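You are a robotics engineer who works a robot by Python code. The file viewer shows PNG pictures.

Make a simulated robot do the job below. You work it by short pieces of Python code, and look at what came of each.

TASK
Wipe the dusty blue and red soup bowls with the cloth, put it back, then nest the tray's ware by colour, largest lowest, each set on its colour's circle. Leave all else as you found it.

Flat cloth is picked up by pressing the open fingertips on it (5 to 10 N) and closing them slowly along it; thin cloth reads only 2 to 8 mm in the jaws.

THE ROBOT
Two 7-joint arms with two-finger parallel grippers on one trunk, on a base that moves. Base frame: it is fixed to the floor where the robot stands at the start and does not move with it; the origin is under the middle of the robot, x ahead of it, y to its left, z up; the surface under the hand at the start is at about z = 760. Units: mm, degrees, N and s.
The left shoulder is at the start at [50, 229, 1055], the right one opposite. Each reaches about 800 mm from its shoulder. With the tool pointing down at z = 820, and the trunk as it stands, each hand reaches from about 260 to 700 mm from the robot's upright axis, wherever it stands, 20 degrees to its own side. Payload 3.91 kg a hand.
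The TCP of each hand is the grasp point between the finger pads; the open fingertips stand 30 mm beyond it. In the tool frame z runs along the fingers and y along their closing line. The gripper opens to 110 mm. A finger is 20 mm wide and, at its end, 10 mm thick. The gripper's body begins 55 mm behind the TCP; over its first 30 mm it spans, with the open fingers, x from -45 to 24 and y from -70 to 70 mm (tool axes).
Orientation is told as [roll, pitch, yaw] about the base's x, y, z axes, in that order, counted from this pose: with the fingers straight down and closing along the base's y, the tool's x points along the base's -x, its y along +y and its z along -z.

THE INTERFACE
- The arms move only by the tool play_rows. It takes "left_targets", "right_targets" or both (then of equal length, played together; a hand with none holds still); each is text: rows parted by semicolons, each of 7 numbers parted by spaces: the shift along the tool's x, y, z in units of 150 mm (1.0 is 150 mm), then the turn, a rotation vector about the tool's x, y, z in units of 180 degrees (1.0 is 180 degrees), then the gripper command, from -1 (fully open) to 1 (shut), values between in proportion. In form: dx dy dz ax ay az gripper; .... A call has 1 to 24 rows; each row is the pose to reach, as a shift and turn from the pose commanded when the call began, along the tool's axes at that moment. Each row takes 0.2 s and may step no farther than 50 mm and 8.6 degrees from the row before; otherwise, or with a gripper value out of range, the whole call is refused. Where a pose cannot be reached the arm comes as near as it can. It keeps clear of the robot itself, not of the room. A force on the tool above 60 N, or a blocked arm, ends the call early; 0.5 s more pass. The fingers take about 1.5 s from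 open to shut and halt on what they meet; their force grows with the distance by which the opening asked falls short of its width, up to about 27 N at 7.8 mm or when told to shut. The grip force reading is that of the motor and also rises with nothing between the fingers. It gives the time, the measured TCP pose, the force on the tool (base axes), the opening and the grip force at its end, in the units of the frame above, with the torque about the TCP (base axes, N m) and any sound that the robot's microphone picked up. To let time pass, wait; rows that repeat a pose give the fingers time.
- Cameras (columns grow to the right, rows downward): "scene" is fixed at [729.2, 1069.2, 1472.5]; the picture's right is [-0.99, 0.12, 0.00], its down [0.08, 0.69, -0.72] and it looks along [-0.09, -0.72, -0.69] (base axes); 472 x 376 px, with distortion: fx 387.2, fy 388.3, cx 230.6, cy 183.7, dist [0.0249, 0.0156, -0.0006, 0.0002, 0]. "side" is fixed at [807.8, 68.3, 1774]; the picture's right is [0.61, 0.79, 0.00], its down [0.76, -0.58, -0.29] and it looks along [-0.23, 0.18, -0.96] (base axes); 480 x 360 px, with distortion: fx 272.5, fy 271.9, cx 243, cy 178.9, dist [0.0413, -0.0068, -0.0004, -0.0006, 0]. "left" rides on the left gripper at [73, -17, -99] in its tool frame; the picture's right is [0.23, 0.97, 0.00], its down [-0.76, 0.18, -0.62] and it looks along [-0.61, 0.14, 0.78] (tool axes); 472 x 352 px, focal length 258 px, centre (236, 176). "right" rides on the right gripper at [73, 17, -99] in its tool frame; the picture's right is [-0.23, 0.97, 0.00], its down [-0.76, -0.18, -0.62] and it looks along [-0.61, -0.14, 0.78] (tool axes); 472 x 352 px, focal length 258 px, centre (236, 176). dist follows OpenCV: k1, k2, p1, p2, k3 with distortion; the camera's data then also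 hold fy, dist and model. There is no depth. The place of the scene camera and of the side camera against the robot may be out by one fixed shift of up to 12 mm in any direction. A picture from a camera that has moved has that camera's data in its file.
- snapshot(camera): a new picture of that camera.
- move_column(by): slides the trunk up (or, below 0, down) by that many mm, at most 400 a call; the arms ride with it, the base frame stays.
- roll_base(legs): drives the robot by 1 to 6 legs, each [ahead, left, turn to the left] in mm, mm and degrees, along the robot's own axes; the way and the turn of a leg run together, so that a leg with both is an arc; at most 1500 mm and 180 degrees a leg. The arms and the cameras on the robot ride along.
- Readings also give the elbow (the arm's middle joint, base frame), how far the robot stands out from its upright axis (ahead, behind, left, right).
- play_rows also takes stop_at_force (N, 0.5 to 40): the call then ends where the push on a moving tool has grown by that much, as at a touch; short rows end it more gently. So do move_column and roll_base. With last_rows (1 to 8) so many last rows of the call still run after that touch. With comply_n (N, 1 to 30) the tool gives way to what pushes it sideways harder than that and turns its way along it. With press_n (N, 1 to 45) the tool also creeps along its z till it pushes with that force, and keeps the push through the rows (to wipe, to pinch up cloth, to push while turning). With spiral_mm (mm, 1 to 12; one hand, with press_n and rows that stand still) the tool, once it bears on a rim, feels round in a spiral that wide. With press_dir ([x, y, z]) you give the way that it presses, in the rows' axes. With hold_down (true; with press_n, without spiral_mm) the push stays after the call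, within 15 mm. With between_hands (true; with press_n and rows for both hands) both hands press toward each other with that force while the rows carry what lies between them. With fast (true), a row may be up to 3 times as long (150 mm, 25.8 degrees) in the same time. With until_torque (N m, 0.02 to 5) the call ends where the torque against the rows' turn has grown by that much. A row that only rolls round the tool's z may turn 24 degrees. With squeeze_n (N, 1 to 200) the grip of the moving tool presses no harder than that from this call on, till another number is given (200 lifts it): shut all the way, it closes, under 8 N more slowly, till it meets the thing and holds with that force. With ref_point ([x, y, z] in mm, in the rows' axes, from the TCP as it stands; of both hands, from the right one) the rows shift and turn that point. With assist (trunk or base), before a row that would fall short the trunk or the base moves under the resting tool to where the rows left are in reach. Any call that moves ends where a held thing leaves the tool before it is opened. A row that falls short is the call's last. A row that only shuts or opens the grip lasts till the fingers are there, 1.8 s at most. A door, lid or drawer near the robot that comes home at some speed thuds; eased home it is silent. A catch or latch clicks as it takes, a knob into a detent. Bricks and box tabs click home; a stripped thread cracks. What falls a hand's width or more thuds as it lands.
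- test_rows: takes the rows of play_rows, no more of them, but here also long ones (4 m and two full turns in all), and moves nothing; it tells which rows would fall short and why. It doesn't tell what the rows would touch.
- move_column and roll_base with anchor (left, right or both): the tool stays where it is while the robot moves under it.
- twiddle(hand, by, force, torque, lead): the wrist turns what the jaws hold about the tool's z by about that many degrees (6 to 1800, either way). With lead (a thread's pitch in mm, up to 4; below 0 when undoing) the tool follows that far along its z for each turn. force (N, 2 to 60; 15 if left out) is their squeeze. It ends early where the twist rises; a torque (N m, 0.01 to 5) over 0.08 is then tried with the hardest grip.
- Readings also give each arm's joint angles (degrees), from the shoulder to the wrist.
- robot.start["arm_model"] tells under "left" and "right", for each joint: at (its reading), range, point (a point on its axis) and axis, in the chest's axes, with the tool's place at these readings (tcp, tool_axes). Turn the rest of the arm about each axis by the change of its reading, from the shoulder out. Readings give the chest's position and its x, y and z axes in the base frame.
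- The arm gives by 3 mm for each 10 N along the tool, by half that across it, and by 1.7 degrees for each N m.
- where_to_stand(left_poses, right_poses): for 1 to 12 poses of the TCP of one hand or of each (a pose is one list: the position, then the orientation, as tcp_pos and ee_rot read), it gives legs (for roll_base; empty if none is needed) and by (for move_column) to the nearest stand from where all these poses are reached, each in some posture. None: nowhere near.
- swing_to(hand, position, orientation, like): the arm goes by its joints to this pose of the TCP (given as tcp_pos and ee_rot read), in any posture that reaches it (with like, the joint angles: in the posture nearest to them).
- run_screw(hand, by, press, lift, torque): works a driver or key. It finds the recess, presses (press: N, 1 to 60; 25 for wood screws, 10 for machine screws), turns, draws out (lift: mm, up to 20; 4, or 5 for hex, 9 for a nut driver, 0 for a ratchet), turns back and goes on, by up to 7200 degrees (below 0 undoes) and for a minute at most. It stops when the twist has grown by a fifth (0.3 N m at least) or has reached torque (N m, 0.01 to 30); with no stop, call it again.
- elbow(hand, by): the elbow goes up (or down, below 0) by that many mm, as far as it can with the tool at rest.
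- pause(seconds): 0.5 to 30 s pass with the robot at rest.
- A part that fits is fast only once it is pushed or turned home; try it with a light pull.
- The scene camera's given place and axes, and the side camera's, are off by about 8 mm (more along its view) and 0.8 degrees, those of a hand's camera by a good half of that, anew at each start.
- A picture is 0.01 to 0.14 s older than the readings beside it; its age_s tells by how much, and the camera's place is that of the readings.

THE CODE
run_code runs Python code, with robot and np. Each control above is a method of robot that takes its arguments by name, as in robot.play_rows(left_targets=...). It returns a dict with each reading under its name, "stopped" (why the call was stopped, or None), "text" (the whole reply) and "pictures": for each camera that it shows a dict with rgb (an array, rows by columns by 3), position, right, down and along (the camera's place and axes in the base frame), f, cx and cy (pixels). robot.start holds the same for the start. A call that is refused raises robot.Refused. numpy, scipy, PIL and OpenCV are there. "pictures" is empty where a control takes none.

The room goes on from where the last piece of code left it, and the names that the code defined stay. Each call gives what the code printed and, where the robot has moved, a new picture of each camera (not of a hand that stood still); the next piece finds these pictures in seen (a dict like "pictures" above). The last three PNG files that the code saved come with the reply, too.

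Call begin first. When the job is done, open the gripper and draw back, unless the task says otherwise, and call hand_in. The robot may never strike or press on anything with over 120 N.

Request:
begin()

```text
The code runs in /workdir/runs/start0.
time_s: 0.0
left_tcp_pos: [334.5, 315.2, 989.2]
left_ee_rot: [0.0, 0.0, 0.0]
left_force: [-0.5, 0.2, -0.4]
left_torque: [0.0, 0.0, 0.01]
left_opening: 109.9
left_grasp_force: 0.1
left_joint angles: [78.9, 72.9, -51.0, 124.0, 104.0, -115.2, 53.1]
left_elbow: [157.8, 517.8, 1045.9]
right_tcp_pos: [546.8, -100.3, 1026.6]
right_ee_rot: [0.0, -0.1, 0.0]
right_force: [0.5, -0.3, -0.9]
right_torque: [-0.03, 0.0, -0.02]
right_opening: 110.0
right_grasp_force: 0.0
right_joint angles: [96.7, 15.6, -68.6, 64.1, -94.4, 113.7, -131.2]
right_elbow: [348.3, -294.4, 1099.2]
trunk travel left (down, up): [-275.0, 228.0]
robot x, y, heading: [3.5, 0.5, 0.2]
stands out: [595.0, 295.0, 590.0, 367.0]
chest position: [-0.8, 0.6, 1054.7]
chest axes: [[1.0, 0.0, 0.0], [0.0, 1.0, 0.0], [0.0, 0.0, 1.0]]
at 0 s; pictures: scene, right, left, side
```

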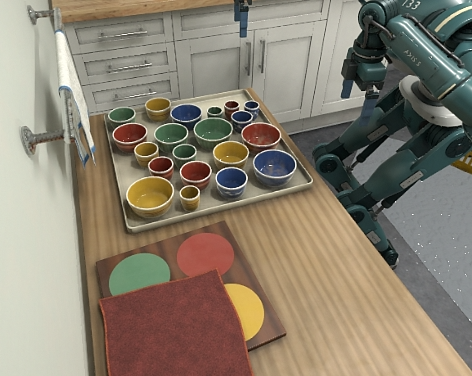

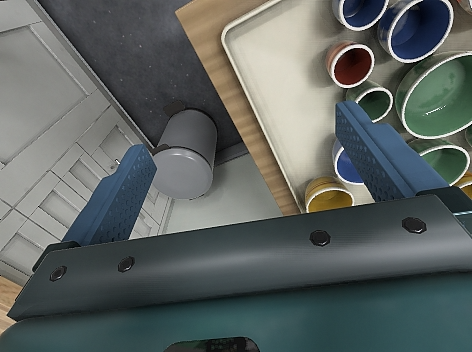

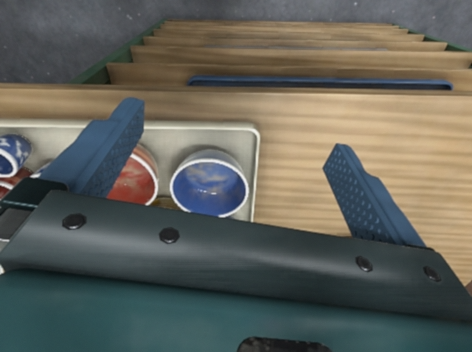

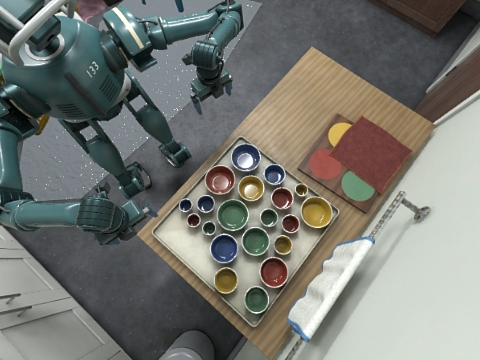

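```python
from PIL import Image
import cv2, json
print(robot.start.keys())
for k,p in robot.start['pictures'].items():
    print(k,{a:(b if a!='rgb' else b.shape) for a,b in p.items()})
def up(p,name,s=3,crop=None):
    im=p['rgb'] if isinstance(p,dict) else p
    if crop: im=im[crop[1]:crop[3],crop[0]:crop[2]]
    im=cv2.resize(np.ascontiguousarray(im),None,fx=s,fy=s,interpolation=cv2.INTER_CUBIC)
    Image.fromarray(im).save(name)
P0=robot.start['pictures']
up(P0['scene'],'scene.png',3)
up(P0['side'],'side.png',5,(130,30,450,345))
up(P0['left'],'left.png',3)
print(robot.start['arm_model'])
print(robot.start['text'])
```

```text
dict_keys(['stopped', 'text', 'time_s', 'left_tcp_pos', 'left_ee_rot', 'left_force', 'left_torque', 'left_opening', 'left_grasp_force', 'left_joint angles', 'left_elbow', 'right_tcp_pos', 'right_ee_rot', 'right_force', 'right_torque', 'right_opening', 'right_grasp_force', 'right_joint angles', 'right_elbow', 'trunk travel left (down, up)', 'robot x, y, heading', 'stands out', 'chest position', 'chest axes', 'pictures', 'arm_model'])
scene {'position': array([ 729.2, 1069.2, 1472.5]), 'right': array([-0.9927,  0.1208,  0.    ]), 'down': array([ 0.0836,  0.6869, -0.7219]), 'along': array([-0.0872, -0.7166, -0.692 ]), 'f': 387.2, 'cx': 230.6, 'cy': 183.7, 'fy': 388.3, 'dist': array([ 0.0249,  0.0156, -0.0006,  0.0002,  0.    ]), 'model': 'radial', 'age_s': 0.025, 'rgb': (376, 472, 3)}
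right {'position': array([ 472.9,  -84. , 1125.7]), 'right': array([0.2265, 0.974 , 0.0016]), 'down': array([ 0.7613, -0.1781,  0.6234]), 'along': array([ 0.6075, -0.14  , -0.7819]), 'f': 258.0, 'cx': 236.0, 'cy': 176.0, 'age_s': 0.046, 'rgb': (352, 472, 3)}
left {'position': array([ 260.3,  300.1, 1087.8]), 'right': array([-2.270e-01,  9.738e-01, -2.000e-04]), 'down': array([0.7612, 0.1776, 0.6236]), 'along': array([ 0.6073,  0.1414, -0.7817]), 'f': 258.0, 'cx': 236.0, 'cy': 176.0, 'age_s': 0.019, 'rgb': (352, 472, 3)}
side {'position': array([ 807.8,   68.3, 1774. ]), 'right': array([0.6099, 0.7925, 0.    ]), 'down': array([ 0.7591, -0.5841, -0.2874]), 'along': array([-0.2278,  0.1753, -0.9578]), 'f': 272.5, 'cx': 243.0, 'cy': 178.9, 'fy': 271.9, 'dist': array([ 0.0413, -0.0068, -0.0004, -0.0006,  0.    ]), 'model': 'radial', 'age_s': 0.051, 'rgb': (360, 480, 3)}
{'left': {'at': [78.92, 72.86, -51.01, 124.0, 103.97, -115.17, 53.15], 'range': [[-66.0, 170.0], [-23.0, 147.0], [-147.0, 147.0], [2.0, 144.0], [-164.0, 164.0], [-115.0, 115.0], [-172.0, 172.0]], 'point': [[50.0, 164.6, 0.0], [50.0, 229.0, 0.0], [76.9, 317.9, -5.3], [156.6, 520.7, -8.1], [223.0, 464.4, 37.1], [333.8, 316.7, 123.9], [333.8, 316.7, 68.9]], 'axis': [[0.0, -1.0, 0.0], [0.1922, 0.0, 0.9813], [-0.2891, -0.9556, 0.0566], [0.4406, -0.1854, -0.8783], [-0.5429, 0.7242, -0.4252], [-0.8002, -0.5998, 0.0], [0.0001, 0.0, 1.0]], 'slides': [False, False, False, False, False, False, False], 'tcp': [333.8, 316.7, -66.1], 'tool_axes': [[-1.0, 0.0, 0.0001], [0.0, 1.0, 0.0], [-0.0001, 0.0, -1.0]]}, 'right': {'at': [96.73, 15.56, -68.59, 64.06, -94.38, 113.69, -131.2], 'range': [[-66.0, 170.0], [-23.0, 147.0], [-147.0, 147.0], [2.0, 144.0], [-164.0, 164.0], [-115.0, 115.0], [-172.0, 172.0]], 'point': [[50.0, -164.6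, 0.0], [50.0, -229.0, 0.0], [139.0, -254.0, 10.5], [350.7, -294.2, 42.8], [424.0, -240.8, 80.0], [547.0, -100.2, 161.9], [547.0, -100.2, 106.9]], 'axis': [[0.0, -1.0, 0.0], [0.1171, 0.0, -0.9931], [0.9567, -0.2683, 0.1128], [-0.2063, -0.3516, 0.9131], [0.6032, 0.6891, 0.4016], [-0.7524, 0.6587, -0.0001], [0.0, -0.0002, -1.0]], 'slides': [False, False, False, False, False, False, False], 'tcp': [547.0, -100.2, -28.1], 'tool_axes': [[-1.0, -0.0001, 0.0], [-0.0001, 1.0, -0.0002], [0.0, -0.0002, -1.0]]}}
time_s: 0.0
left_tcp_pos: [334.5, 315.2, 989.2]
left_ee_rot: [0.0, 0.0, 0.0]
left_force: [-0.5, 0.2, -0.4]
left_torque: [0.0, 0.0, 0.01]
left_opening: 109.9
left_grasp_force: 0.1
left_joint angles: [78.9, 72.9, -51.0, 124.0, 104.0, -115.2, 53.1]
left_elbow: [157.8, 517.8, 1045.9]
right_tcp_pos: [546.8, -100.3, 1026.6]
right_ee_rot: [0.0, -0.1, 0.0]
right_force: [0.5, -0.3, -0.9]
right_torque: [-0.03, 0.0, -0.02]
right_opening: 110.0
right_grasp_force: 0.0
right_joint angles: [96.7, 15.6, -68.6, 64.1, -94.4, 113.7, -131.2]
right_elbow: [348.3, -294.4, 1099.2]
trunk travel left (down, up): [-275.0, 228.0]
robot x, y, heading: [3.5, 0.5, 0.2]
stands out: [595.0, 295.0, 590.0, 367.0]
chest position: [-0.8, 0.6, 1054.7]
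chest axes: [[1.0, 0.0, 0.0], [0.0, 1.0, 0.0], [0.0, 0.0, 1.0]]
at 0 s; pictures: scene.png, side.png, left.png
```

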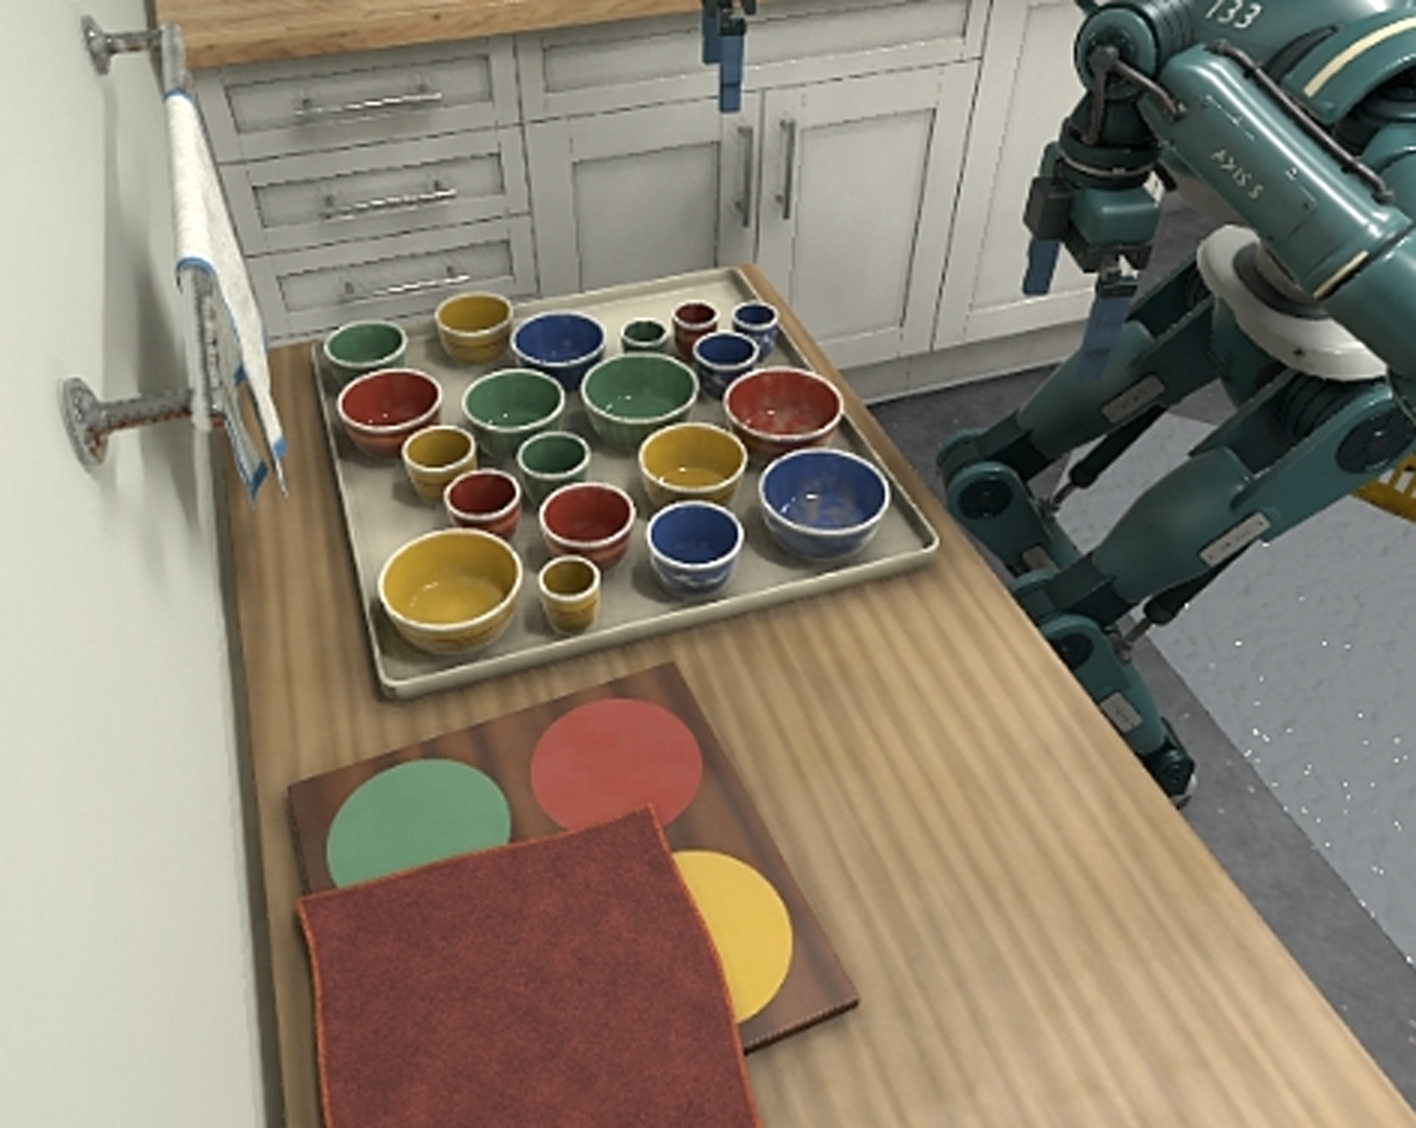

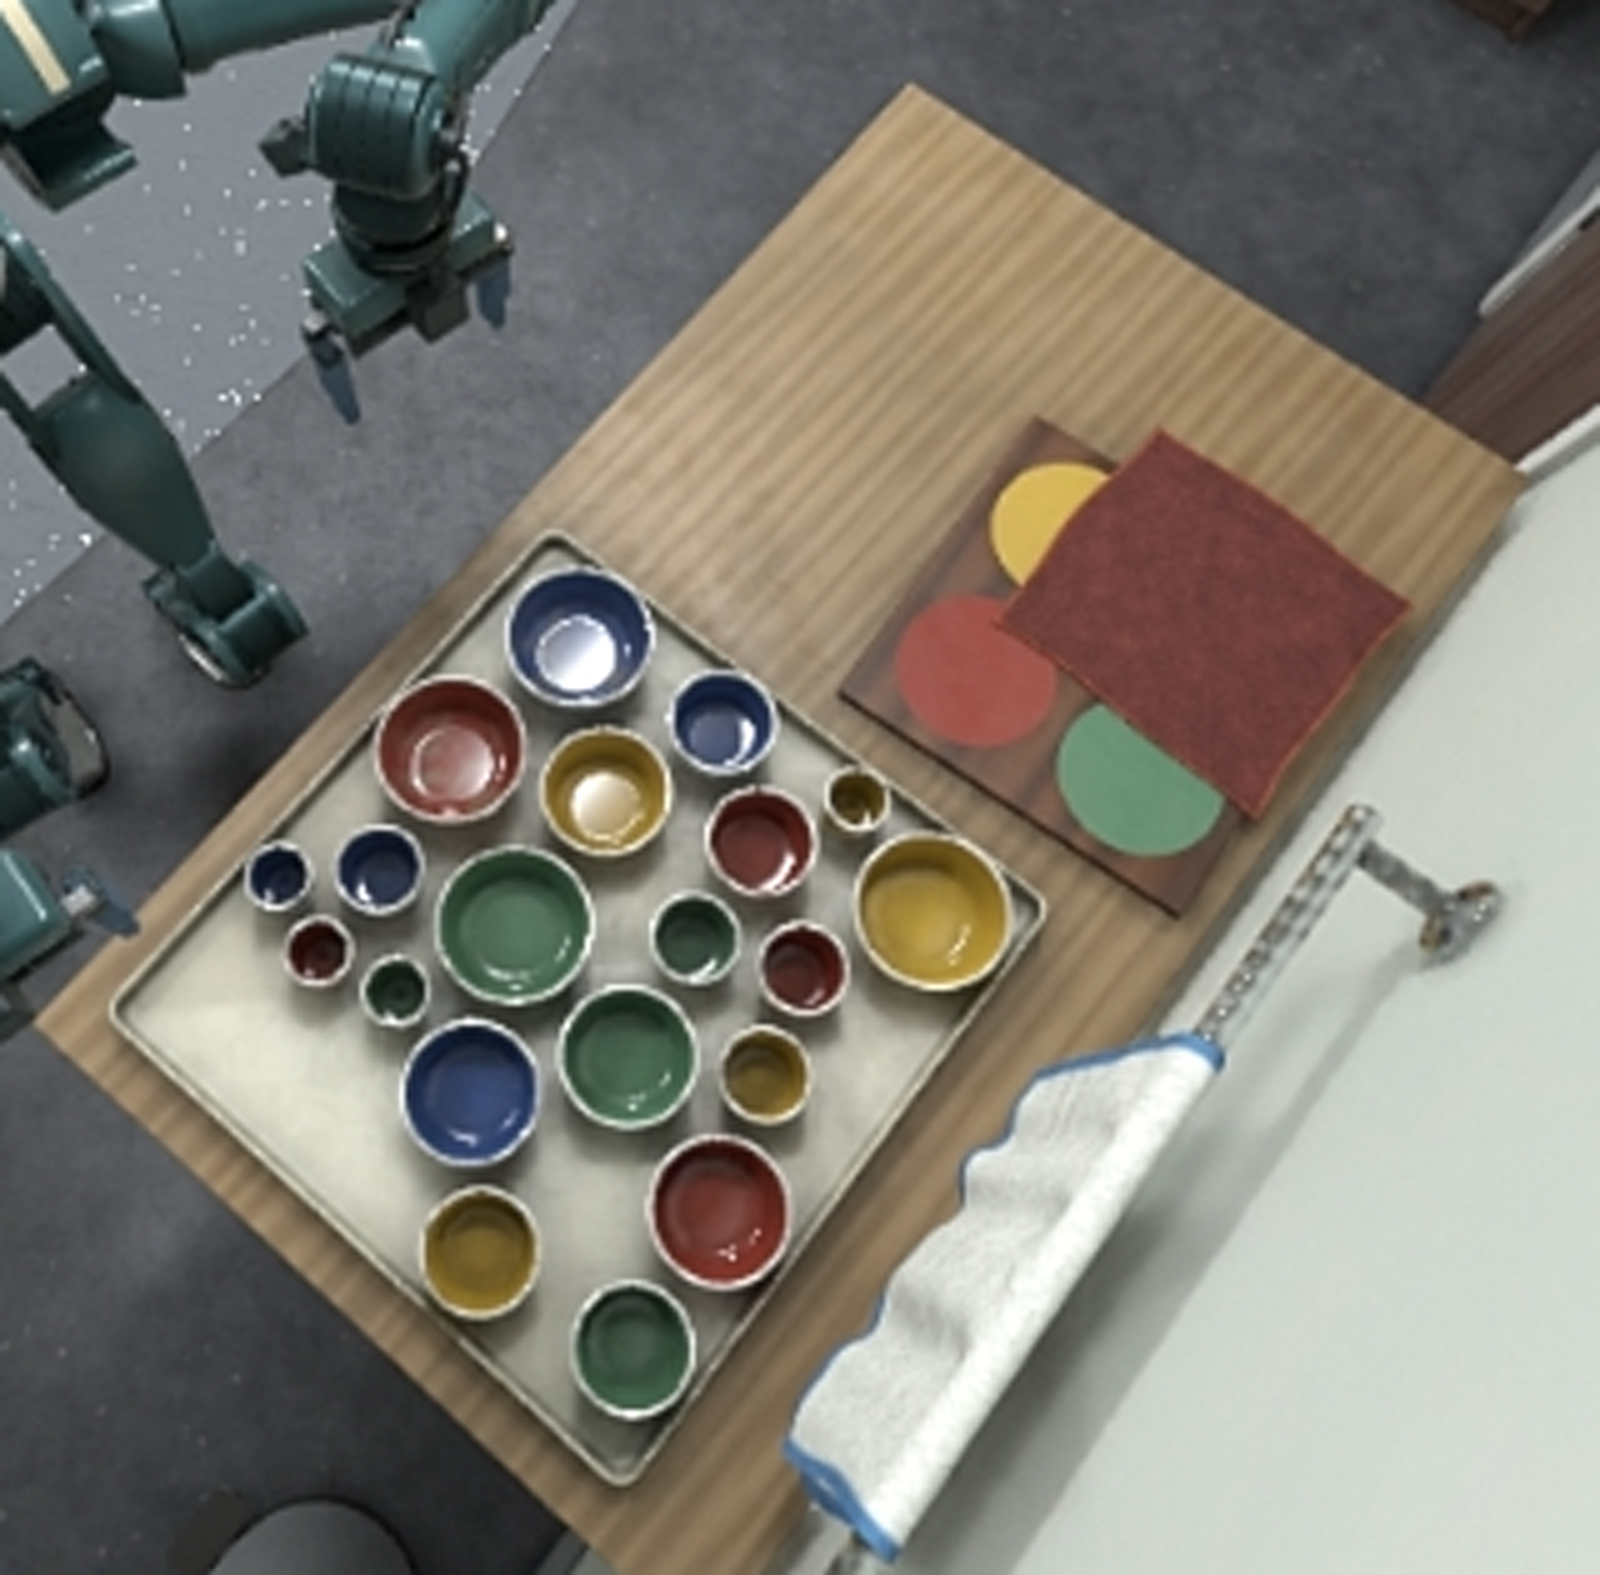

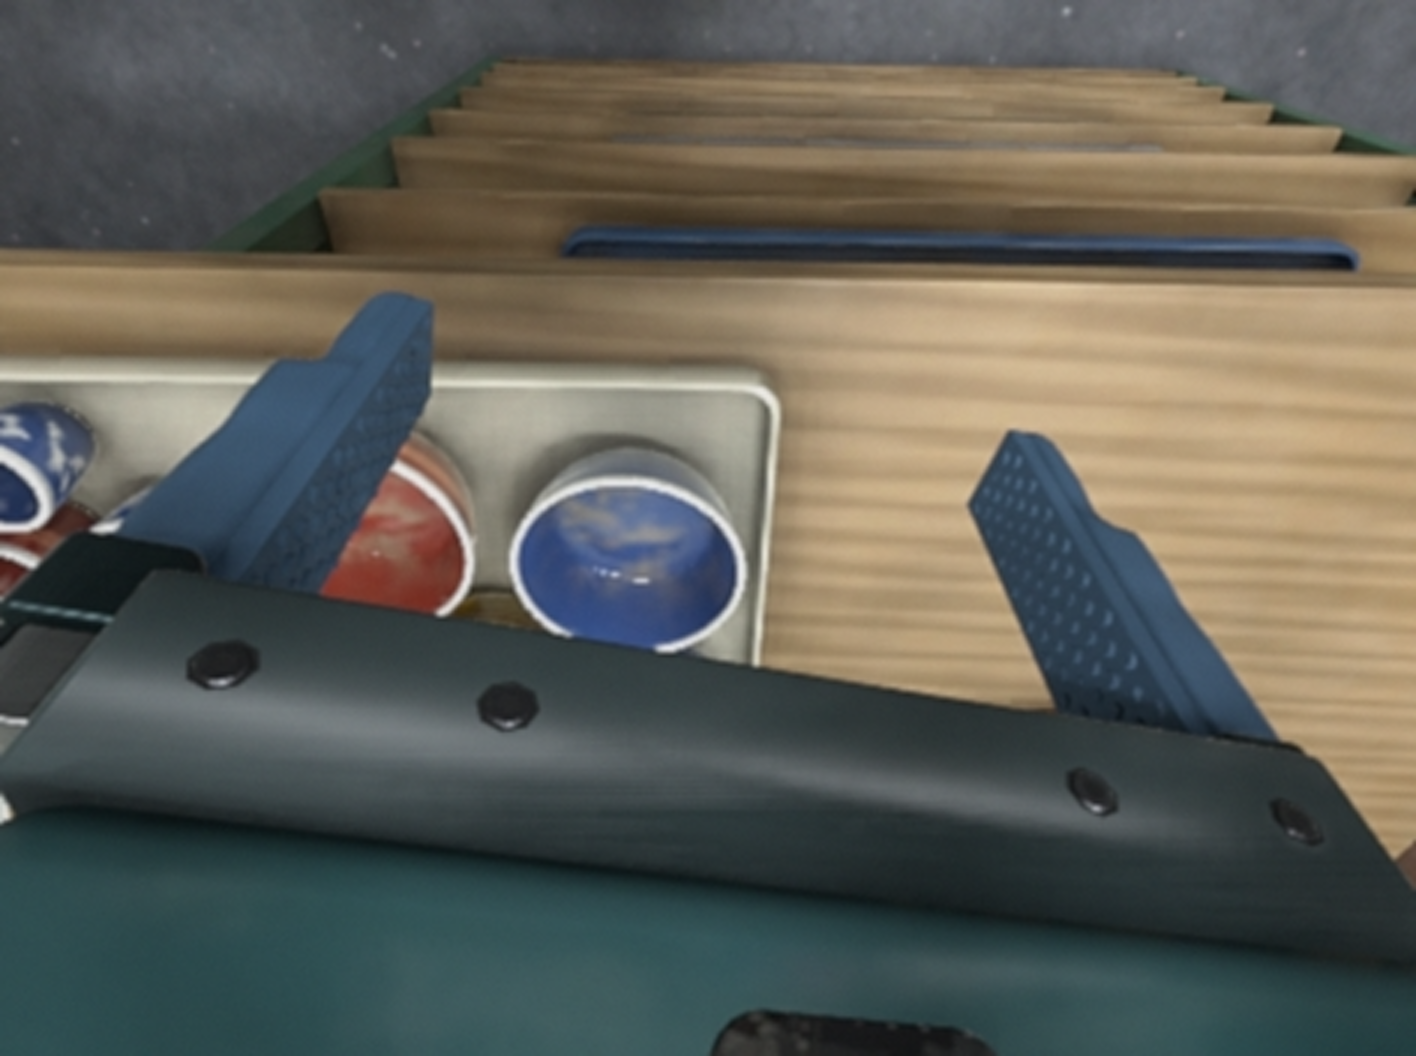

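```python
from scipy.spatial.transform import Rotation as Rot
def ray(p,u,v):
    f=p['f']; fy=p.get('fy',f)
    if 'dist' in p and p['dist'] is not None:
        K=np.array([[f,0,p['cx']],[0,fy,p['cy']],[0,0,1.]])
        x,y=cv2.undistortPoints(np.array([[[u,v]]],float),K,np.array(p['dist'],float))[0,0]
    else:
        x=(u-p['cx'])/f; y=(v-p['cy'])/fy
    d=x*np.array(p['right'])+y*np.array(p['down'])+np.array(p['along'])
    return np.array(p['position'],float),d/np.linalg.norm(d)
def onz(p,u,v,z):
    o,d=ray(p,u,v); return o+d*(z-o[2])/d[2]
def proj(p,X):
    X=np.atleast_2d(np.array(X,float))-np.array(p['position'])
    x=X@np.array(p['right']); y=X@np.array(p['down']); z=X@np.array(p['along'])
    x=x/z;y=y/z
    if 'dist' in p and p['dist'] is not None:
        k1,k2,p1,p2,k3=p['dist']; r2=x*x+y*y; g=1+k1*r2+k2*r2*r2+k3*r2**3
        x,y=x*g+2*p1*x*y+p2*(r2+2*x*x), y*g+p1*(r2+2*y*y)+2*p2*x*y
    return np.stack([p['f']*x+p['cx'],p.get('fy',p['f'])*y+p['cy']],-1)
def tri(obs):
    A=np.zeros((3,3));b=np.zeros(3);rs=[]
    for p,u,v in obs:
        o,d=ray(p,u,v);M=np.eye(3)-np.outer(d,d);A+=M;b+=M@o;rs.append((o,M))
    X=np.linalg.solve(A,b)
    return X,[round(float(np.linalg.norm(M@(X-o))),1) for o,M in rs]
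np.set_printoptions(precision=1,suppress=True,linewidth=150)
def sc(u,v): return (P0['scene'],(u+.5)/3-.5,(v+.5)/3-.5)
def sd(u,v): return (P0['side'],(u+.5)/5-.5+130,(v+.5)/5-.5+30)
pts={'cloth a':((652,806),(999,622)),'cloth b':((300,903),(1256,816)),'board1':((675,661),(838,692)),'board2':((289,787),(1178,914)),'board3':((858,1000),(1036,416)),
'redc':((616,767),(976,670)),'tray1':((938,545),(552,533)),'tray2':((388,695),(1046,910)),'tray3':((738,268),(110,1014)),
'railend':((205,425),(1360,812)),'railwall':((80,420),(1462,918)),'towel top':((192,262),(1210,1045)),'towel top2':((178,92),(885,1550)),'tablecorner':((752,263),(35,1024))}
for k,(a,b) in pts.items(): print(k,*tri([sc(*a),sd(*b)]))
bowls={'B5':((824,491),(580,637)),'R5':((783,403),(450,749)),'G5':((639,389),(515,925)),'Y5':((450,581),(934,912)),
'B4':((558,339),(470,1091)),'R4':((390,402),(720,1212)),'G4':((514,401),(628,1057)),'Y4':((692,460),(605,792)),
'B3':((695,535),(722,722)),'R3':((587,515),(761,841)),'G3':((366,343),(633,1348)),'Y3':((474,313),(479,1251)),
'B2':((726,352),(379,870)),'R2':((482,492),(804,968)),'G2':((553,454),(695,939)),'Y2':((439,448),(766,1074)),
'B1':((755,315),(279,877)),'R1':((696,314),(318,951)),'G1':((644,331),(396,990)),'Y1':((569,577),(857,799))}
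B0={}
for k,(a,b) in bowls.items():
    X,e=tri([sc(*a),sd(*b)]);B0[k]=X;print(k,X,e)
for n,uv in {'c':(1160,430),'d':(1412,603),'a':(999,622),'b':(1256,816),'t1':(910,85),'t2':(1525,482),'t3':(35,1024),'green':(1141,775),'yellow':(1065,530),'red':(976,670)}.items(): print(n,onz(*sd(*uv),765))
```

```text
cloth a [697.4 589.6 760. ] [3.2, 3.2]
cloth b [935.8 636.3 759.5] [6.6, 6.6]
board1 [664.5 451.4 756. ] [4.1, 4.1]
board2 [955.3 538.2 756.1] [7.6, 7.6]
board3 [579.1 743.8 751.5] [4.2, 4.2]
redc [718.4 549.6 756.4] [5.5, 5.5]
tray1 [420.4 353.2 765.4] [3.1, 3.1]
tray2 [891.4 461.1 758. ] [5.3, 5.3]
tray3 [ 528.2 -133.4  766.5] [1.1, 1.1]
railend [ 932.1  511.4 1064.6] [8.1, 8.1]
railwall [ 999.7  507.  1070.2] [6.8, 6.8]
towel top [ 964.9  354.7 1080.2] [5.8, 5.8]
towel top2 [1028.3   79.3 1081. ] [1.8, 1.8]
tablecorner [ 498.6 -184.9  743.1] [5.3, 5.3]
B5 [516.1 307.8 799.4] [3.4, 3.4]
R5 [528.8 176.1 800. ] [4.1, 4.1]
G5 [664.2 135.5 799. ] [4.7, 4.7]
Y5 [840.3 380.7 798.3] [4.9, 4.9]
B4 [738.7  41.7 800.9] [5.7, 5.7]
R4 [904.4 128.8 798.6] [5.0, 5.0]
G4 [786.1 142.5 799.9] [4.5, 4.5]
Y4 [625.4 247.9 797.1] [4.7, 4.7]
B3 [635.9 350.6 799.3] [4.1, 4.1]
R3 [724.8 315.1 800. ] [5.0, 5.0]
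G3 [933.8  30.3 802.8] [5.0, 5.0]
Y3 [825.2 -14.5 802.6] [5.3, 5.3]
B2 [570.9  81.3 798.1] [4.0, 4.0]
R2 [814.4 279.2 804.3] [5.1, 5.1]
G2 [751.1 231.2 802.5] [4.8, 4.8]
Y2 [854.  211.1 803. ] [5.2, 5.2]
B1 [531.6  21.2 801. ] [3.8, 3.8]
R1 [593.4  13.2 801.9] [4.0, 4.0]
G1 [650.5  41.2 803.5] [4.7, 4.7]
Y1 [743.6 390.9 801.8] [4.9, 4.9]
c [649.7 806.1 765. ]
d [880. 852. 765.]
a [694.8 586.9 765. ]
b [928.5 631.5 765. ]
t1 [264.9 872.9 765. ]
t2 [ 862.  1000.2  765. ]
t3 [ 499.7 -179.9  765. ]
green [853.2 586.4 765. ]
yellow [668.1 682.9 765. ]
red [713.7 545.3 765. ]
at 0 s; pictures: none, as the robot has not moved
```

```python
for k,(a,b) in {'Lfoot tip':((1185,800),(215,680)),'Lankle':((1075,645),(250,610)),'Rankle':((985,497),(40,730))}.items(): print(k,*tri([sc(*a),sd(*b)]))
up(P0['scene'],'a.png',7,(0,0,140,190))
up(P0['side'],'b.png',4,(0,0,280,260))
up(P0['right'],'c.png',3)
R0=np.diag([-1.,1,-1])
def Rof(rpy): return Rot.from_euler('xyz',rpy,degrees=True).as_matrix()@R0
def rpyof(R): return Rot.from_matrix(R@R0).as_euler('xyz',degrees=True)
S=dict(robot.start)
G={'left':-1.,'right':-1.}
def upd(r):
    global S
    S.update({k:v for k,v in r.items()}); return r
def pose(h): return np.array(S[h+'_tcp_pos'],float),Rof(S[h+'_ee_rot'])
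def st(h=None):
    for x in ([h] if h else ['left','right']):
        print(x,np.array(S[x+'_tcp_pos']),np.array(S[x+'_ee_rot']),'F',np.array(S[x+'_force']),'T',S[x+'_torque'],'op',S[x+'_opening'],'gf',S[x+'_grasp_force'],'q',S[x+'_joint angles'],'el',S[x+'_elbow'])
    print('t',S['time_s'],'base',S['robot x, y, heading'],'chest',S['chest position'],'out',S['stands out'],'stopped',S['stopped'])
r=robot.where_to_stand(left_poses=[[853,586,800,0,0,0]])
print(r['text'])
r=robot.where_to_stand(right_poses=[[934,30,820,0,0,0]])
print(r['text'])
```

```text
Lfoot tip [-121.9   80.9 -138.4] [69.6, 69.6]
Lankle [127.4 144.6 358.4] [1.8, 1.8]
Rankle [ 154.2 -106.3  404.8] [20.1, 20.1]
legs: None
by: None
legs: [[450.0, -300.0, 0.0], [0.0, 0.0, 60.0]]
by: 0.0
at 0 s; pictures: scene, side, a.png, b.png, c.png
```

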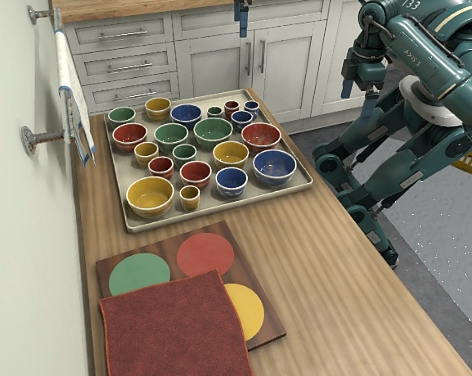

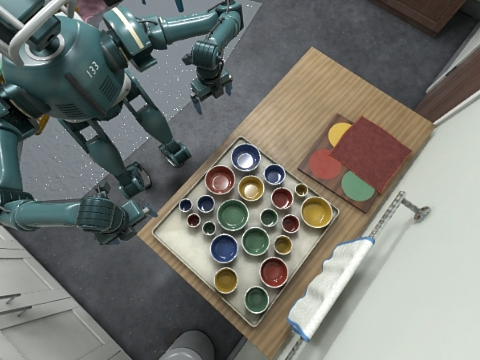

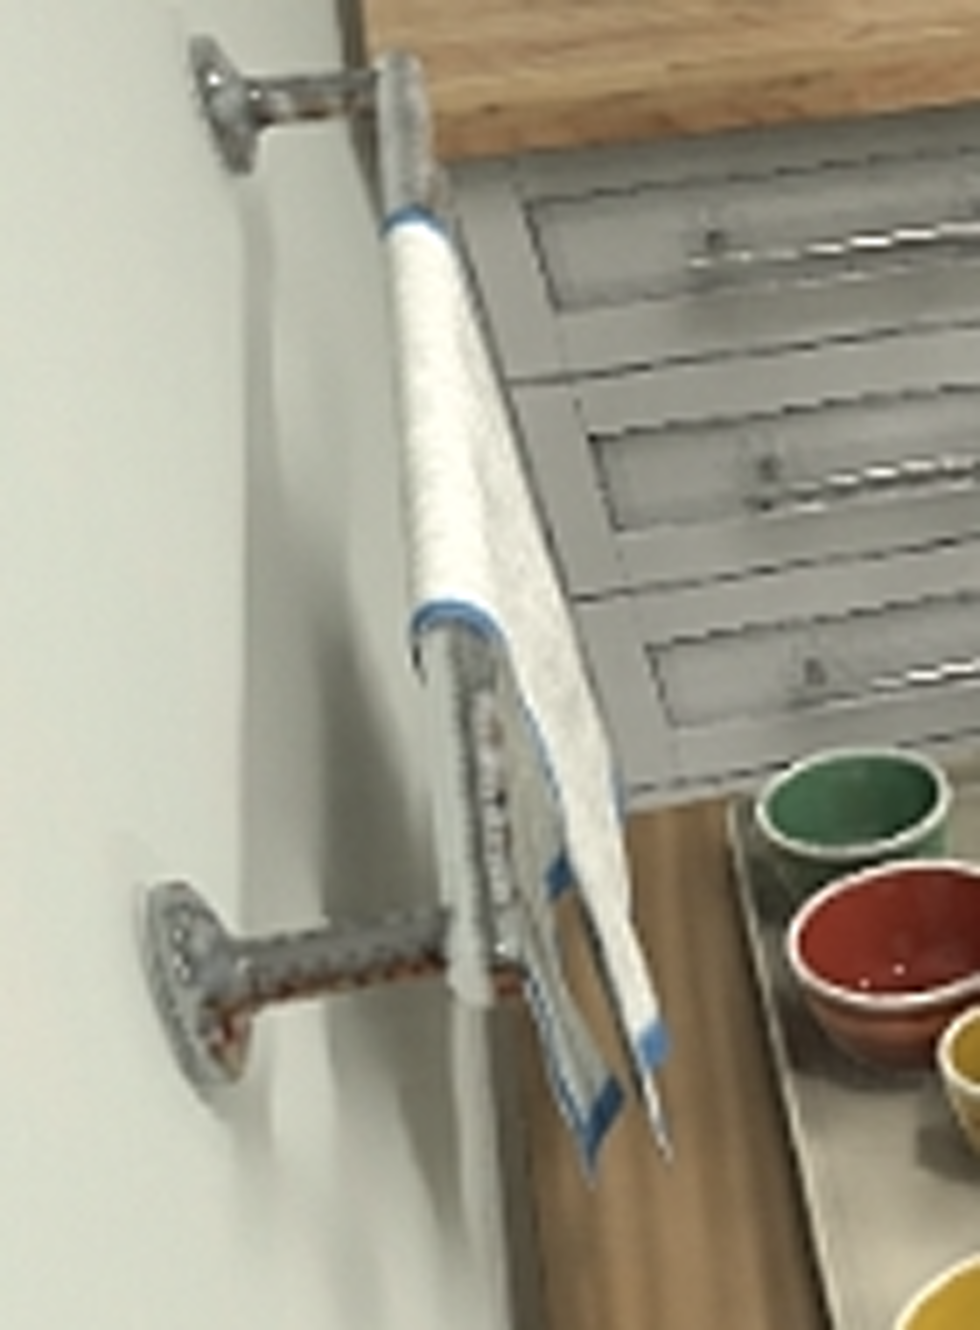

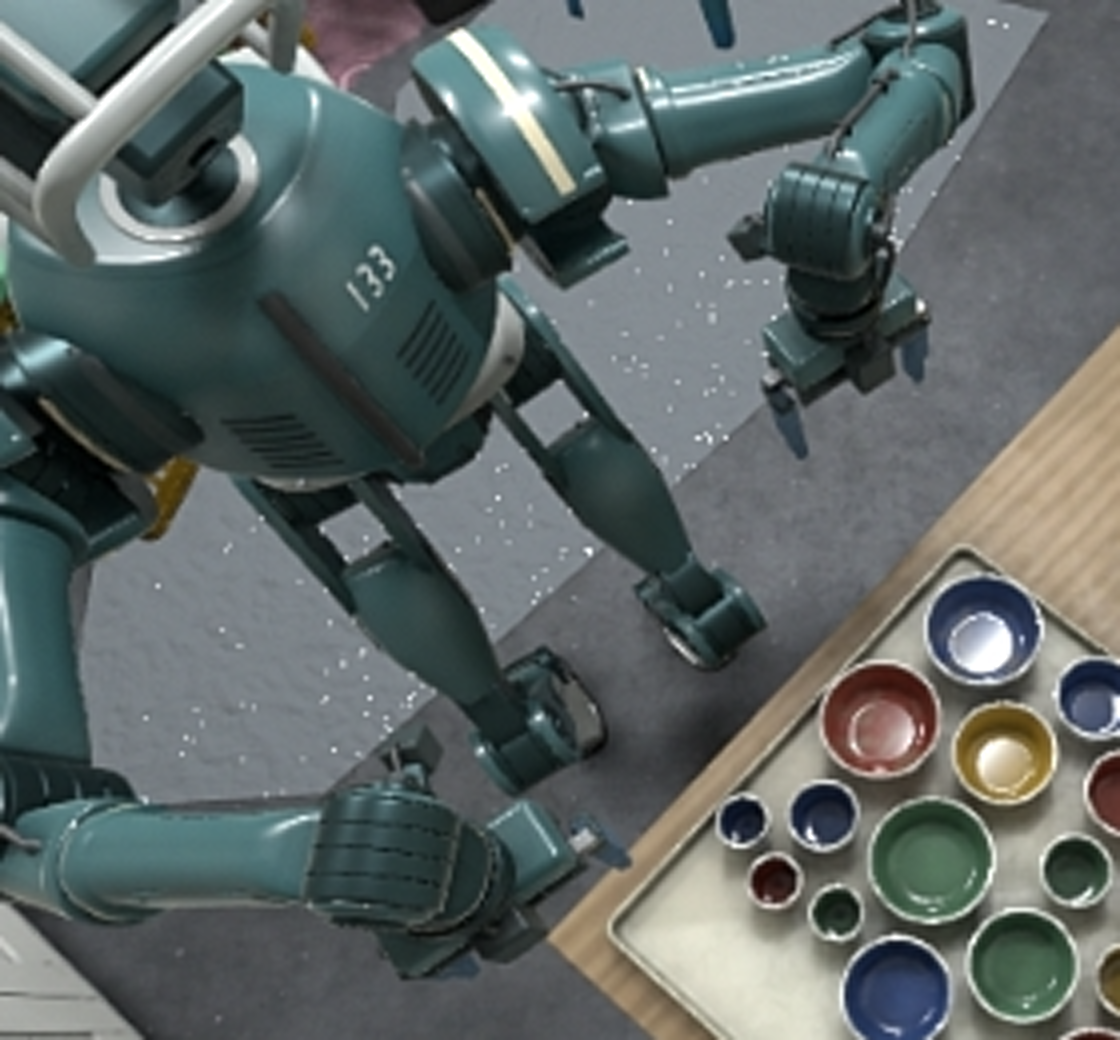

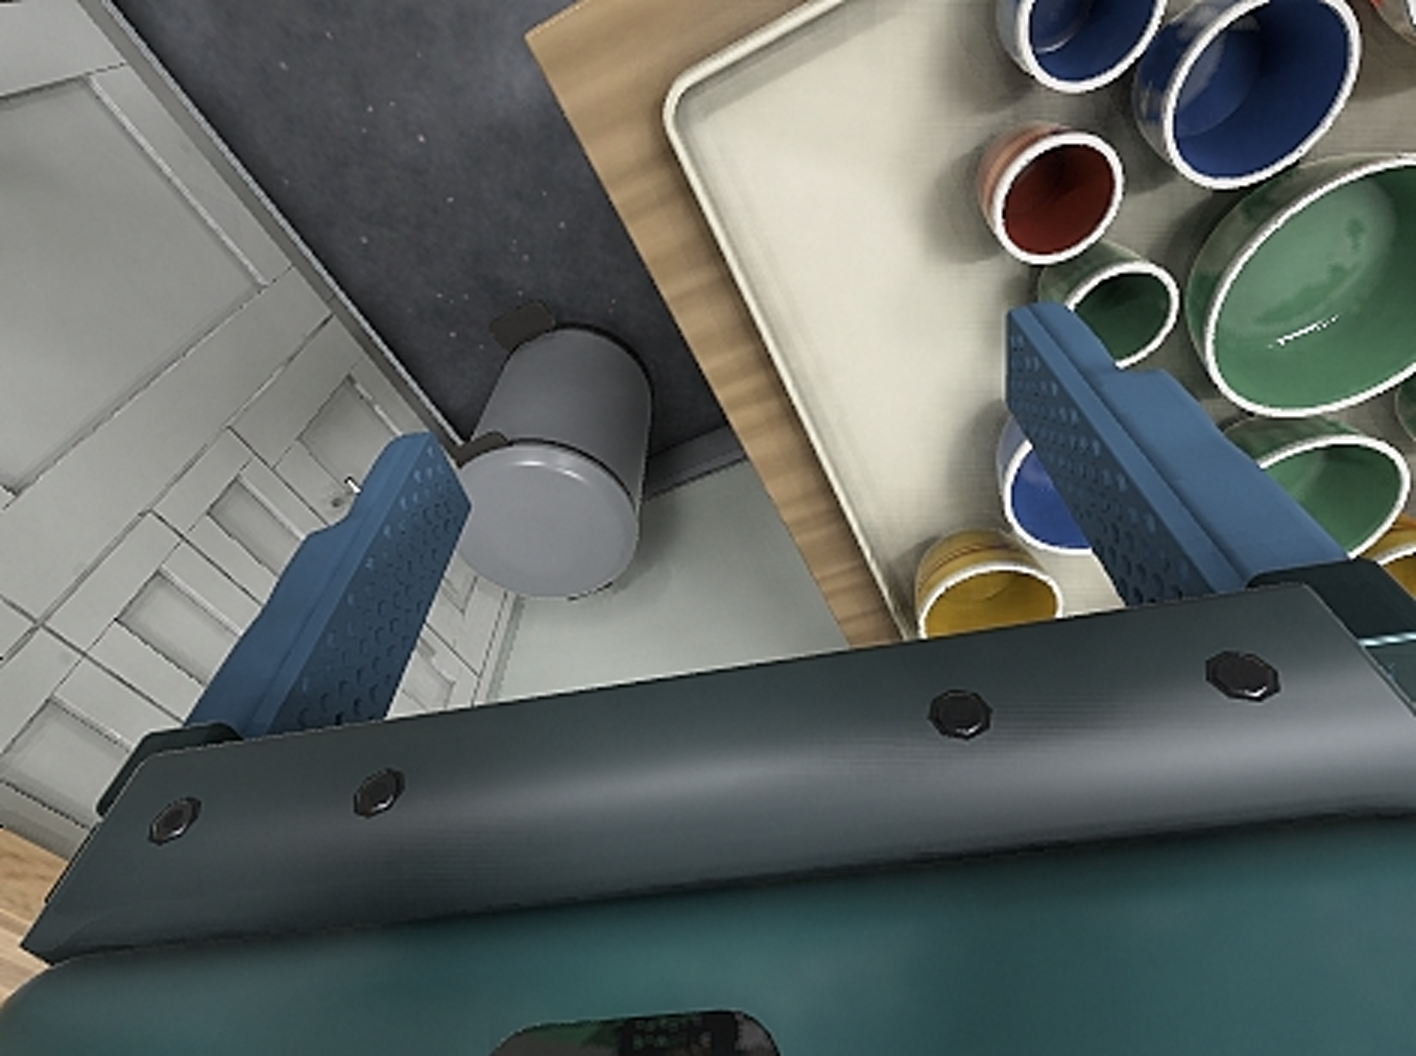

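```python
from scipy.optimize import least_squares
AM=robot.start['arm_model']
def fk(h,q,allpts=False):
    m=AM[h];R=np.eye(3);t=np.zeros(3);pts=[]
    for i in range(7):
        p=np.array(m['point'][i]);a=np.array(m['axis'][i]);a=a/np.linalg.norm(a)
        pts.append(R@p+t)
        Ri=Rot.from_rotvec(a*np.radians(q[i]-m['at'][i])).as_matrix()
        t=t+R@(p-Ri@p);R=R@Ri
    P=R@np.array(m['tcp'])+t;RR=R@np.array(m['tool_axes']).T
    return (P,RR,np.array(pts)) if allpts else (P,RR)
for h in AM:
    m=AM[h];p=np.array(m['point'])
    print(h,np.linalg.norm(p[3]-p[1]),np.linalg.norm(p[5]-p[3]),np.linalg.norm(np.array(m['tcp'])-p[5]))
    best=0
    for e in range(2,40,2):
        q=list(m['at']);q[3]=e;_,_,pp=fk(h,q,True);best=max(best,np.linalg.norm(pp[5]-pp[1]))
    print('max shoulder-wrist',best)
# table frame
TO=np.array([499.,-181.]);TV=np.array([-0.2177,0.976]);TU=np.array([0.976,0.2177])
def uv(X): return np.array([(np.array(X[:2])-TO)@TU,(np.array(X[:2])-TO)@TV])
def xy(u,v): return TO+u*TU+v*TV
for k in B0: print(k,uv(B0[k]),end='; ')
print()
print('robot',uv([0,0]))
for n,h,p in [('cloth','left',[788,719,790,0,0,0]),('clothR','right',[788,719,790,0,0,-60]),('greenL tilt','left',[853,586,800,0,-25,0]),('greenR','right',[853,586,800,0,0,-60]),('Y5','left',[840,380,820,0,0,0]),('Y5r','right',[840,380,820,0,0,0]),('R4','right',[904,129,820,0,0,0]),('G4','right',[786,142,820,0,0,0]),('towel','left',[965,217,1000,0,-90,12])]:
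    r=robot.where_to_stand(**{h+'_poses':[p]});print(n,r['text'].replace('\n',' '))
```

```text
left 310.6735585787758 300.73217320399897 190.0
max shoulder-wrist 611.399936853008
right 310.64991549974707 300.5902526696433 190.0
max shoulder-wrist 611.234662491302
B5 [123.1 473.3]; R5 [106.8 342.1]; G5 [230.1 272.9]; Y5 [455.4 473.9]; B4 [282.4 165.2]; R4 [463.1 214.2]; G4 [350.6 253.2]; Y4 [216.7 391.1]; B3 [249.3 489. ]; R3 [328.4 435. ]; G3 [470.4 111.6]; Y3 [354.6  91.5]; B2 [127.3 240.4]; R2 [408.  380.5]; G2 [335.8 347.4]; Y2 [431.9 305.4]; B1 [ 75.8 190.3]; R1 [134.4 169. ]; G1 [196.3 183.9]; Y1 [363.2 504.9]; 
robot [-447.6  285.3]
cloth legs: [[0.0, 600.0, 0.0], [0.0, 0.0, -60.0]] by: 0.0
clothR legs: [[0.0, 600.0, 0.0], [0.0, 0.0, 90.0]] by: 0.0
greenL tilt legs: [[75.0, 300.0, 0.0], [0.0, 0.0, -60.0]] by: -100.0
greenR legs: None by: None
Y5 legs: [[75.0, 225.0, 0.0], [0.0, 0.0, -60.0]] by: 0.0
Y5r legs: [[75.0, 300.0, 0.0], [0.0, 0.0, 90.0]] by: 0.0
R4 legs: [[300.0, -225.0, 0.0], [0.0, 0.0, 90.0]] by: 0.0
G4 legs: [[75.0, 150.0, 0.0], [0.0, 0.0, 60.0]] by: 0.0
towel legs: [[300.0, -225.0, 0.0]] by: 0.0
at 0 s; pictures: scene, side
```

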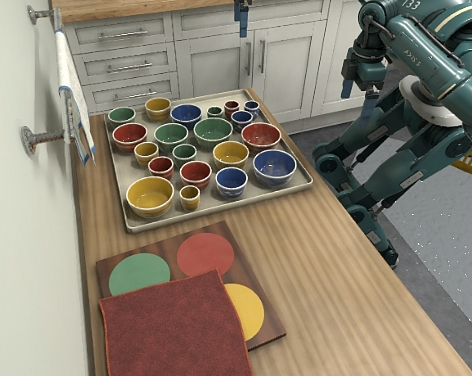

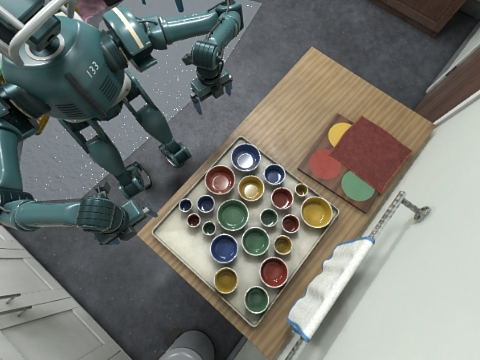

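```python
from scipy.spatial.transform import Slerp
def fmt(rows): return '; '.join(' '.join('%.5f'%x for x in r) for r in rows)
def mkrow(P0_,R0_,P,R,g):
    d=R0_.T@(np.array(P)-P0_)/150.; rv=Rot.from_matrix(R0_.T@R).as_rotvec()/np.pi
    return list(d)+list(rv)+[float(np.clip(g,-1,1))]
def gcmd(op): return 1-2*op/110.
def asR(r,cur): 
    if r is None: return cur
    r=np.array(r,float); return r if r.shape==(3,3) else Rof(r)
def interp(Pa,Ra,Pb,Rb,step=35,astep=7,ease=True,n=None):
    D=np.linalg.norm(Pb-Pa);rv=Rot.from_matrix(Ra.T@Rb).as_rotvec();A=np.degrees(np.linalg.norm(rv))
    k=max(D/step,A/astep,1e-6)
    if ease and k>2:
        n=int(np.ceil(k))+2; w=np.ones(n);w[0]=w[-1]=.35;w[1]=w[-2]=.7
    else:
        n=int(np.ceil(k)); w=np.ones(n)
    s=np.cumsum(w)/w.sum()
    return [(Pa+(Pb-Pa)*t,Ra@Rot.from_rotvec(rv*t).as_matrix()) for t in s]
def play(h,poses,g=None,**kw):
    """poses: list of (P,R) or (P,R,g) absolute"""
    if g is not None: G[h]=g
    r=None
    while poses:
        Pc,Rc=pose(h)
        chunk=poses[:24]
        # keep the turn under 170 deg
        for i,p in enumerate(chunk):
            if np.degrees(Rot.from_matrix(Rc.T@p[1]).magnitude())>170: chunk=chunk[:i];break
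        poses=poses[len(chunk):]
        rows=[]
        for p in chunk:
            if len(p)>2: G[h]=p[2]
            rows.append(mkrow(Pc,Rc,p[0],p[1],G[h]))
        r=upd(robot.play_rows(**{h+'_targets':fmt(rows)},**kw))
        if r['stopped']: print('STOP',r['stopped']);break
    return r
def go(h,P=None,R=None,g=None,step=35,astep=7,d=None,hold=0,**kw):
    Pc,Rc=pose(h)
    P=Pc.copy() if P is None else np.array(P,float)
    if d is not None: P=P+np.array(d,float)
    R=asR(R,Rc)
    ps=interp(Pc,Rc,P,R,step,astep)+[(P,R)]*hold
    r=play(h,ps,g,**kw)
    Pn,Rn=pose(h);e=np.linalg.norm(Pn-P);ea=np.degrees(Rot.from_matrix(Rn.T@R).magnitude())
    if (e>3 or ea>1.5) and not r['stopped']: print('OFF by',round(e,1),round(ea,1),Pn)
    return r
def test(h,wps):
    Pc,Rc=pose(h)
    rows=[mkrow(Pc,Rc,np.array(p,float),asR(R,Rc),G[h]) for p,R in wps]
    return robot.test_rows(**{h+'_targets':fmt(rows)})
def snap(c): return robot.snapshot(camera=c)['pictures'][c]
print(test('left',[([480,380,1020],[0,-40,10])])['text'])
r=go('left',[480,380,1020],[0,-40,10]);st()
print(r['text'])
```

```text
every row is in reach
OFF by 3.5 0.1 [ 478.9  383.3 1020.7]
left [ 478.9  383.3 1020.7] [ -0.1 -40.   10.1] F [0.6 0.7 0.4] T [0.01, -0.01, -0.01] op 109.9 gf 0.0 q [74.2, 76.3, -50.7, 116.8, 68.0, -85.7, 45.7] el [137.9, 527.1, 1046.3]
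right [ 546.8 -100.4 1026.6] [ 0.  -0.1  0. ] F [-0.1  0.4 -0.2] T [-0.01, 0.03, 0.0] op 110.0 gf 0.1 q [96.5, 15.7, -68.7, 64.3, -94.5, 113.5, -131.1] el [347.3, -294.1, 1100.1]
t 2.1 base [3.5, 0.5, 0.2] chest [1.1, -0.2, 1056.7] out [595.0, 295.0, 594.0, 368.0] stopped None
time_s: 2.1
left_tcp_pos: [478.9, 383.3, 1020.7]
left_ee_rot: [-0.1, -40.0, 10.1]
left_force: [0.6, 0.7, 0.4]
left_torque: [0.01, -0.01, -0.01]
left_opening: 109.9
left_grasp_force: 0.0
left_joint angles: [74.2, 76.3, -50.7, 116.8, 68.0, -85.7, 45.7]
left_elbow: [137.9, 527.1, 1046.3]
right_tcp_pos: [546.8, -100.4, 1026.6]
right_ee_rot: [0.0, -0.1, 0.0]
right_force: [-0.1, 0.4, -0.2]
right_torque: [-0.01, 0.03, 0.0]
right_opening: 110.0
right_grasp_force: 0.1
right_joint angles: [96.5, 15.7, -68.7, 64.3, -94.5, 113.5, -131.1]
right_elbow: [347.3, -294.1, 1100.1]
left joints allow a turn about the tool's z of: [220.0, -140.0]
trunk travel left (down, up): [-275.0, 228.0]
robot x, y, heading: [3.5, 0.5, 0.2]
stands out: [595.0, 295.0, 594.0, 368.0]
chest position: [1.1, -0.2, 1056.7]
chest axes: [[1.0, 0.0, 0.0], [0.0, 1.0, 0.0], [0.0, 0.0, 1.0]]
at 2 s; pictures: scene, left, side
```

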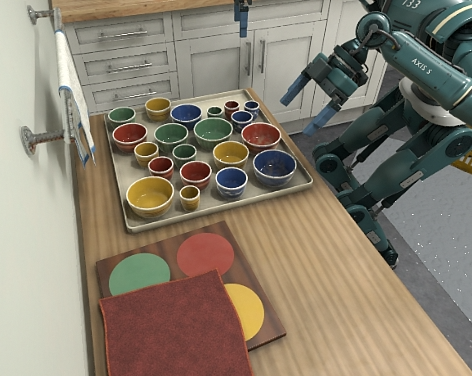

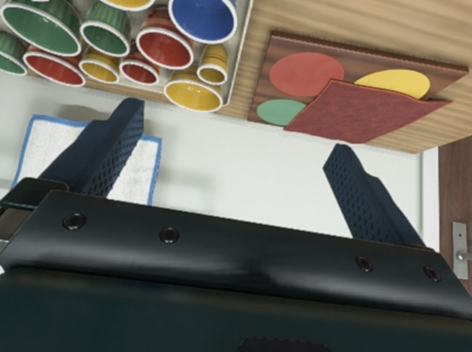

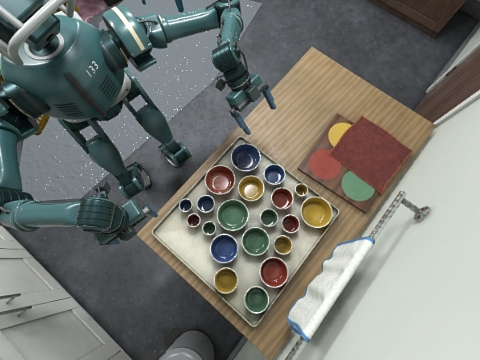

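```python
r=go('left',[680,250,1060],[0,-75,0]);p1=r['pictures']['left'];up(p1,'a.png',3)
r=go('left',[600,520,1000],[0,-25,25]);p2=r['pictures']['left'];up(p2,'b.png',3)
r=go('left',[300,680,1050],[0,-45,80]);p3=r['pictures']['left'];up(p3,'c.png',3)
st()
```

```text
OFF by 3.7 0.3 [ 680.1  246.7 1058.3]
Traceback (most recent call last):
  File "code6", line 2, in <module>
    r=go('left',[680,250,1060],[0,-75,0]);p1=r['pictures']['left'];up(p1,'a.png',3)
                                             ~~~~~~~~~~~~~^^^^^^^^
KeyError: 'left'
at 4 s; pictures: scene, left, side
```

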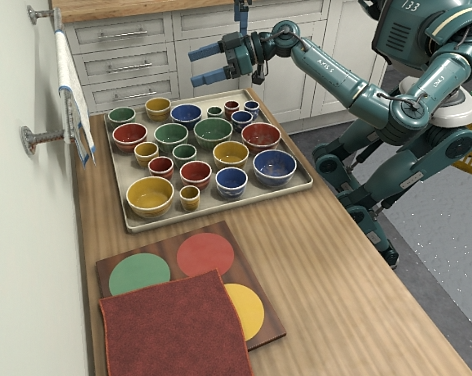

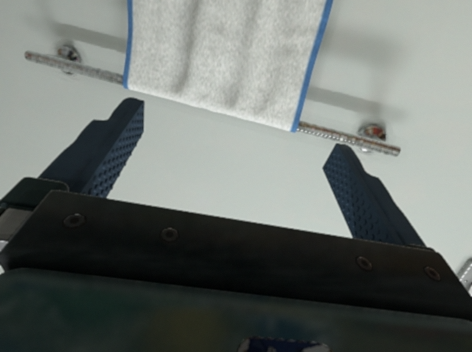

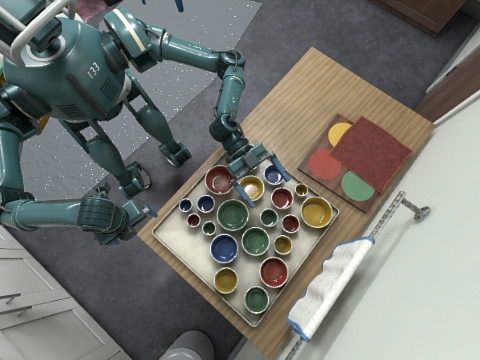

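```python
def upf(p,name,s=3):
    up(p['rgb'][::-1,::-1],name,s)
r=go('left',[680,230,1020],[0,-58,5]);p1=snap('left');upf(p1,'a.png',3)
r=go('left',[560,560,1000],[0,-25,25]);p2=snap('left');upf(p2,'b.png',3)
r=go('left',[300,680,1050],[0,-45,80]);p3=snap('left');upf(p3,'c.png',3)
st()
```

```text
OFF by 3.9 0.1 [ 297.6  676.9 1050. ]
left [ 297.6  676.9 1050. ] [  0.1 -44.9  80. ] F [-1.1  0.4  0.4] T [-0.02, 0.01, -0.01] op 109.9 gf 0.0 q [71.8, 105.2, -52.4, 103.1, 54.9, -96.8, 70.7] el [-6.2, 535.3, 1086.2]
right [ 546.8 -100.3 1026.7] [ 0.  -0.1  0. ] F [ 0.2 -0.6 -0.5] T [-0.01, -0.01, -0.01] op 110.0 gf 0.1 q [96.7, 15.6, -68.6, 64.1, -94.4, 113.7, -131.2] el [349.1, -293.1, 1099.1]
t 11.5 base [3.5, 0.5, 0.2] chest [0.2, 0.7, 1055.4] out [595.0, 295.0, 718.0, 367.0] stopped None
at 11 s; pictures: scene, left, side, a.png, b.png, c.png
```

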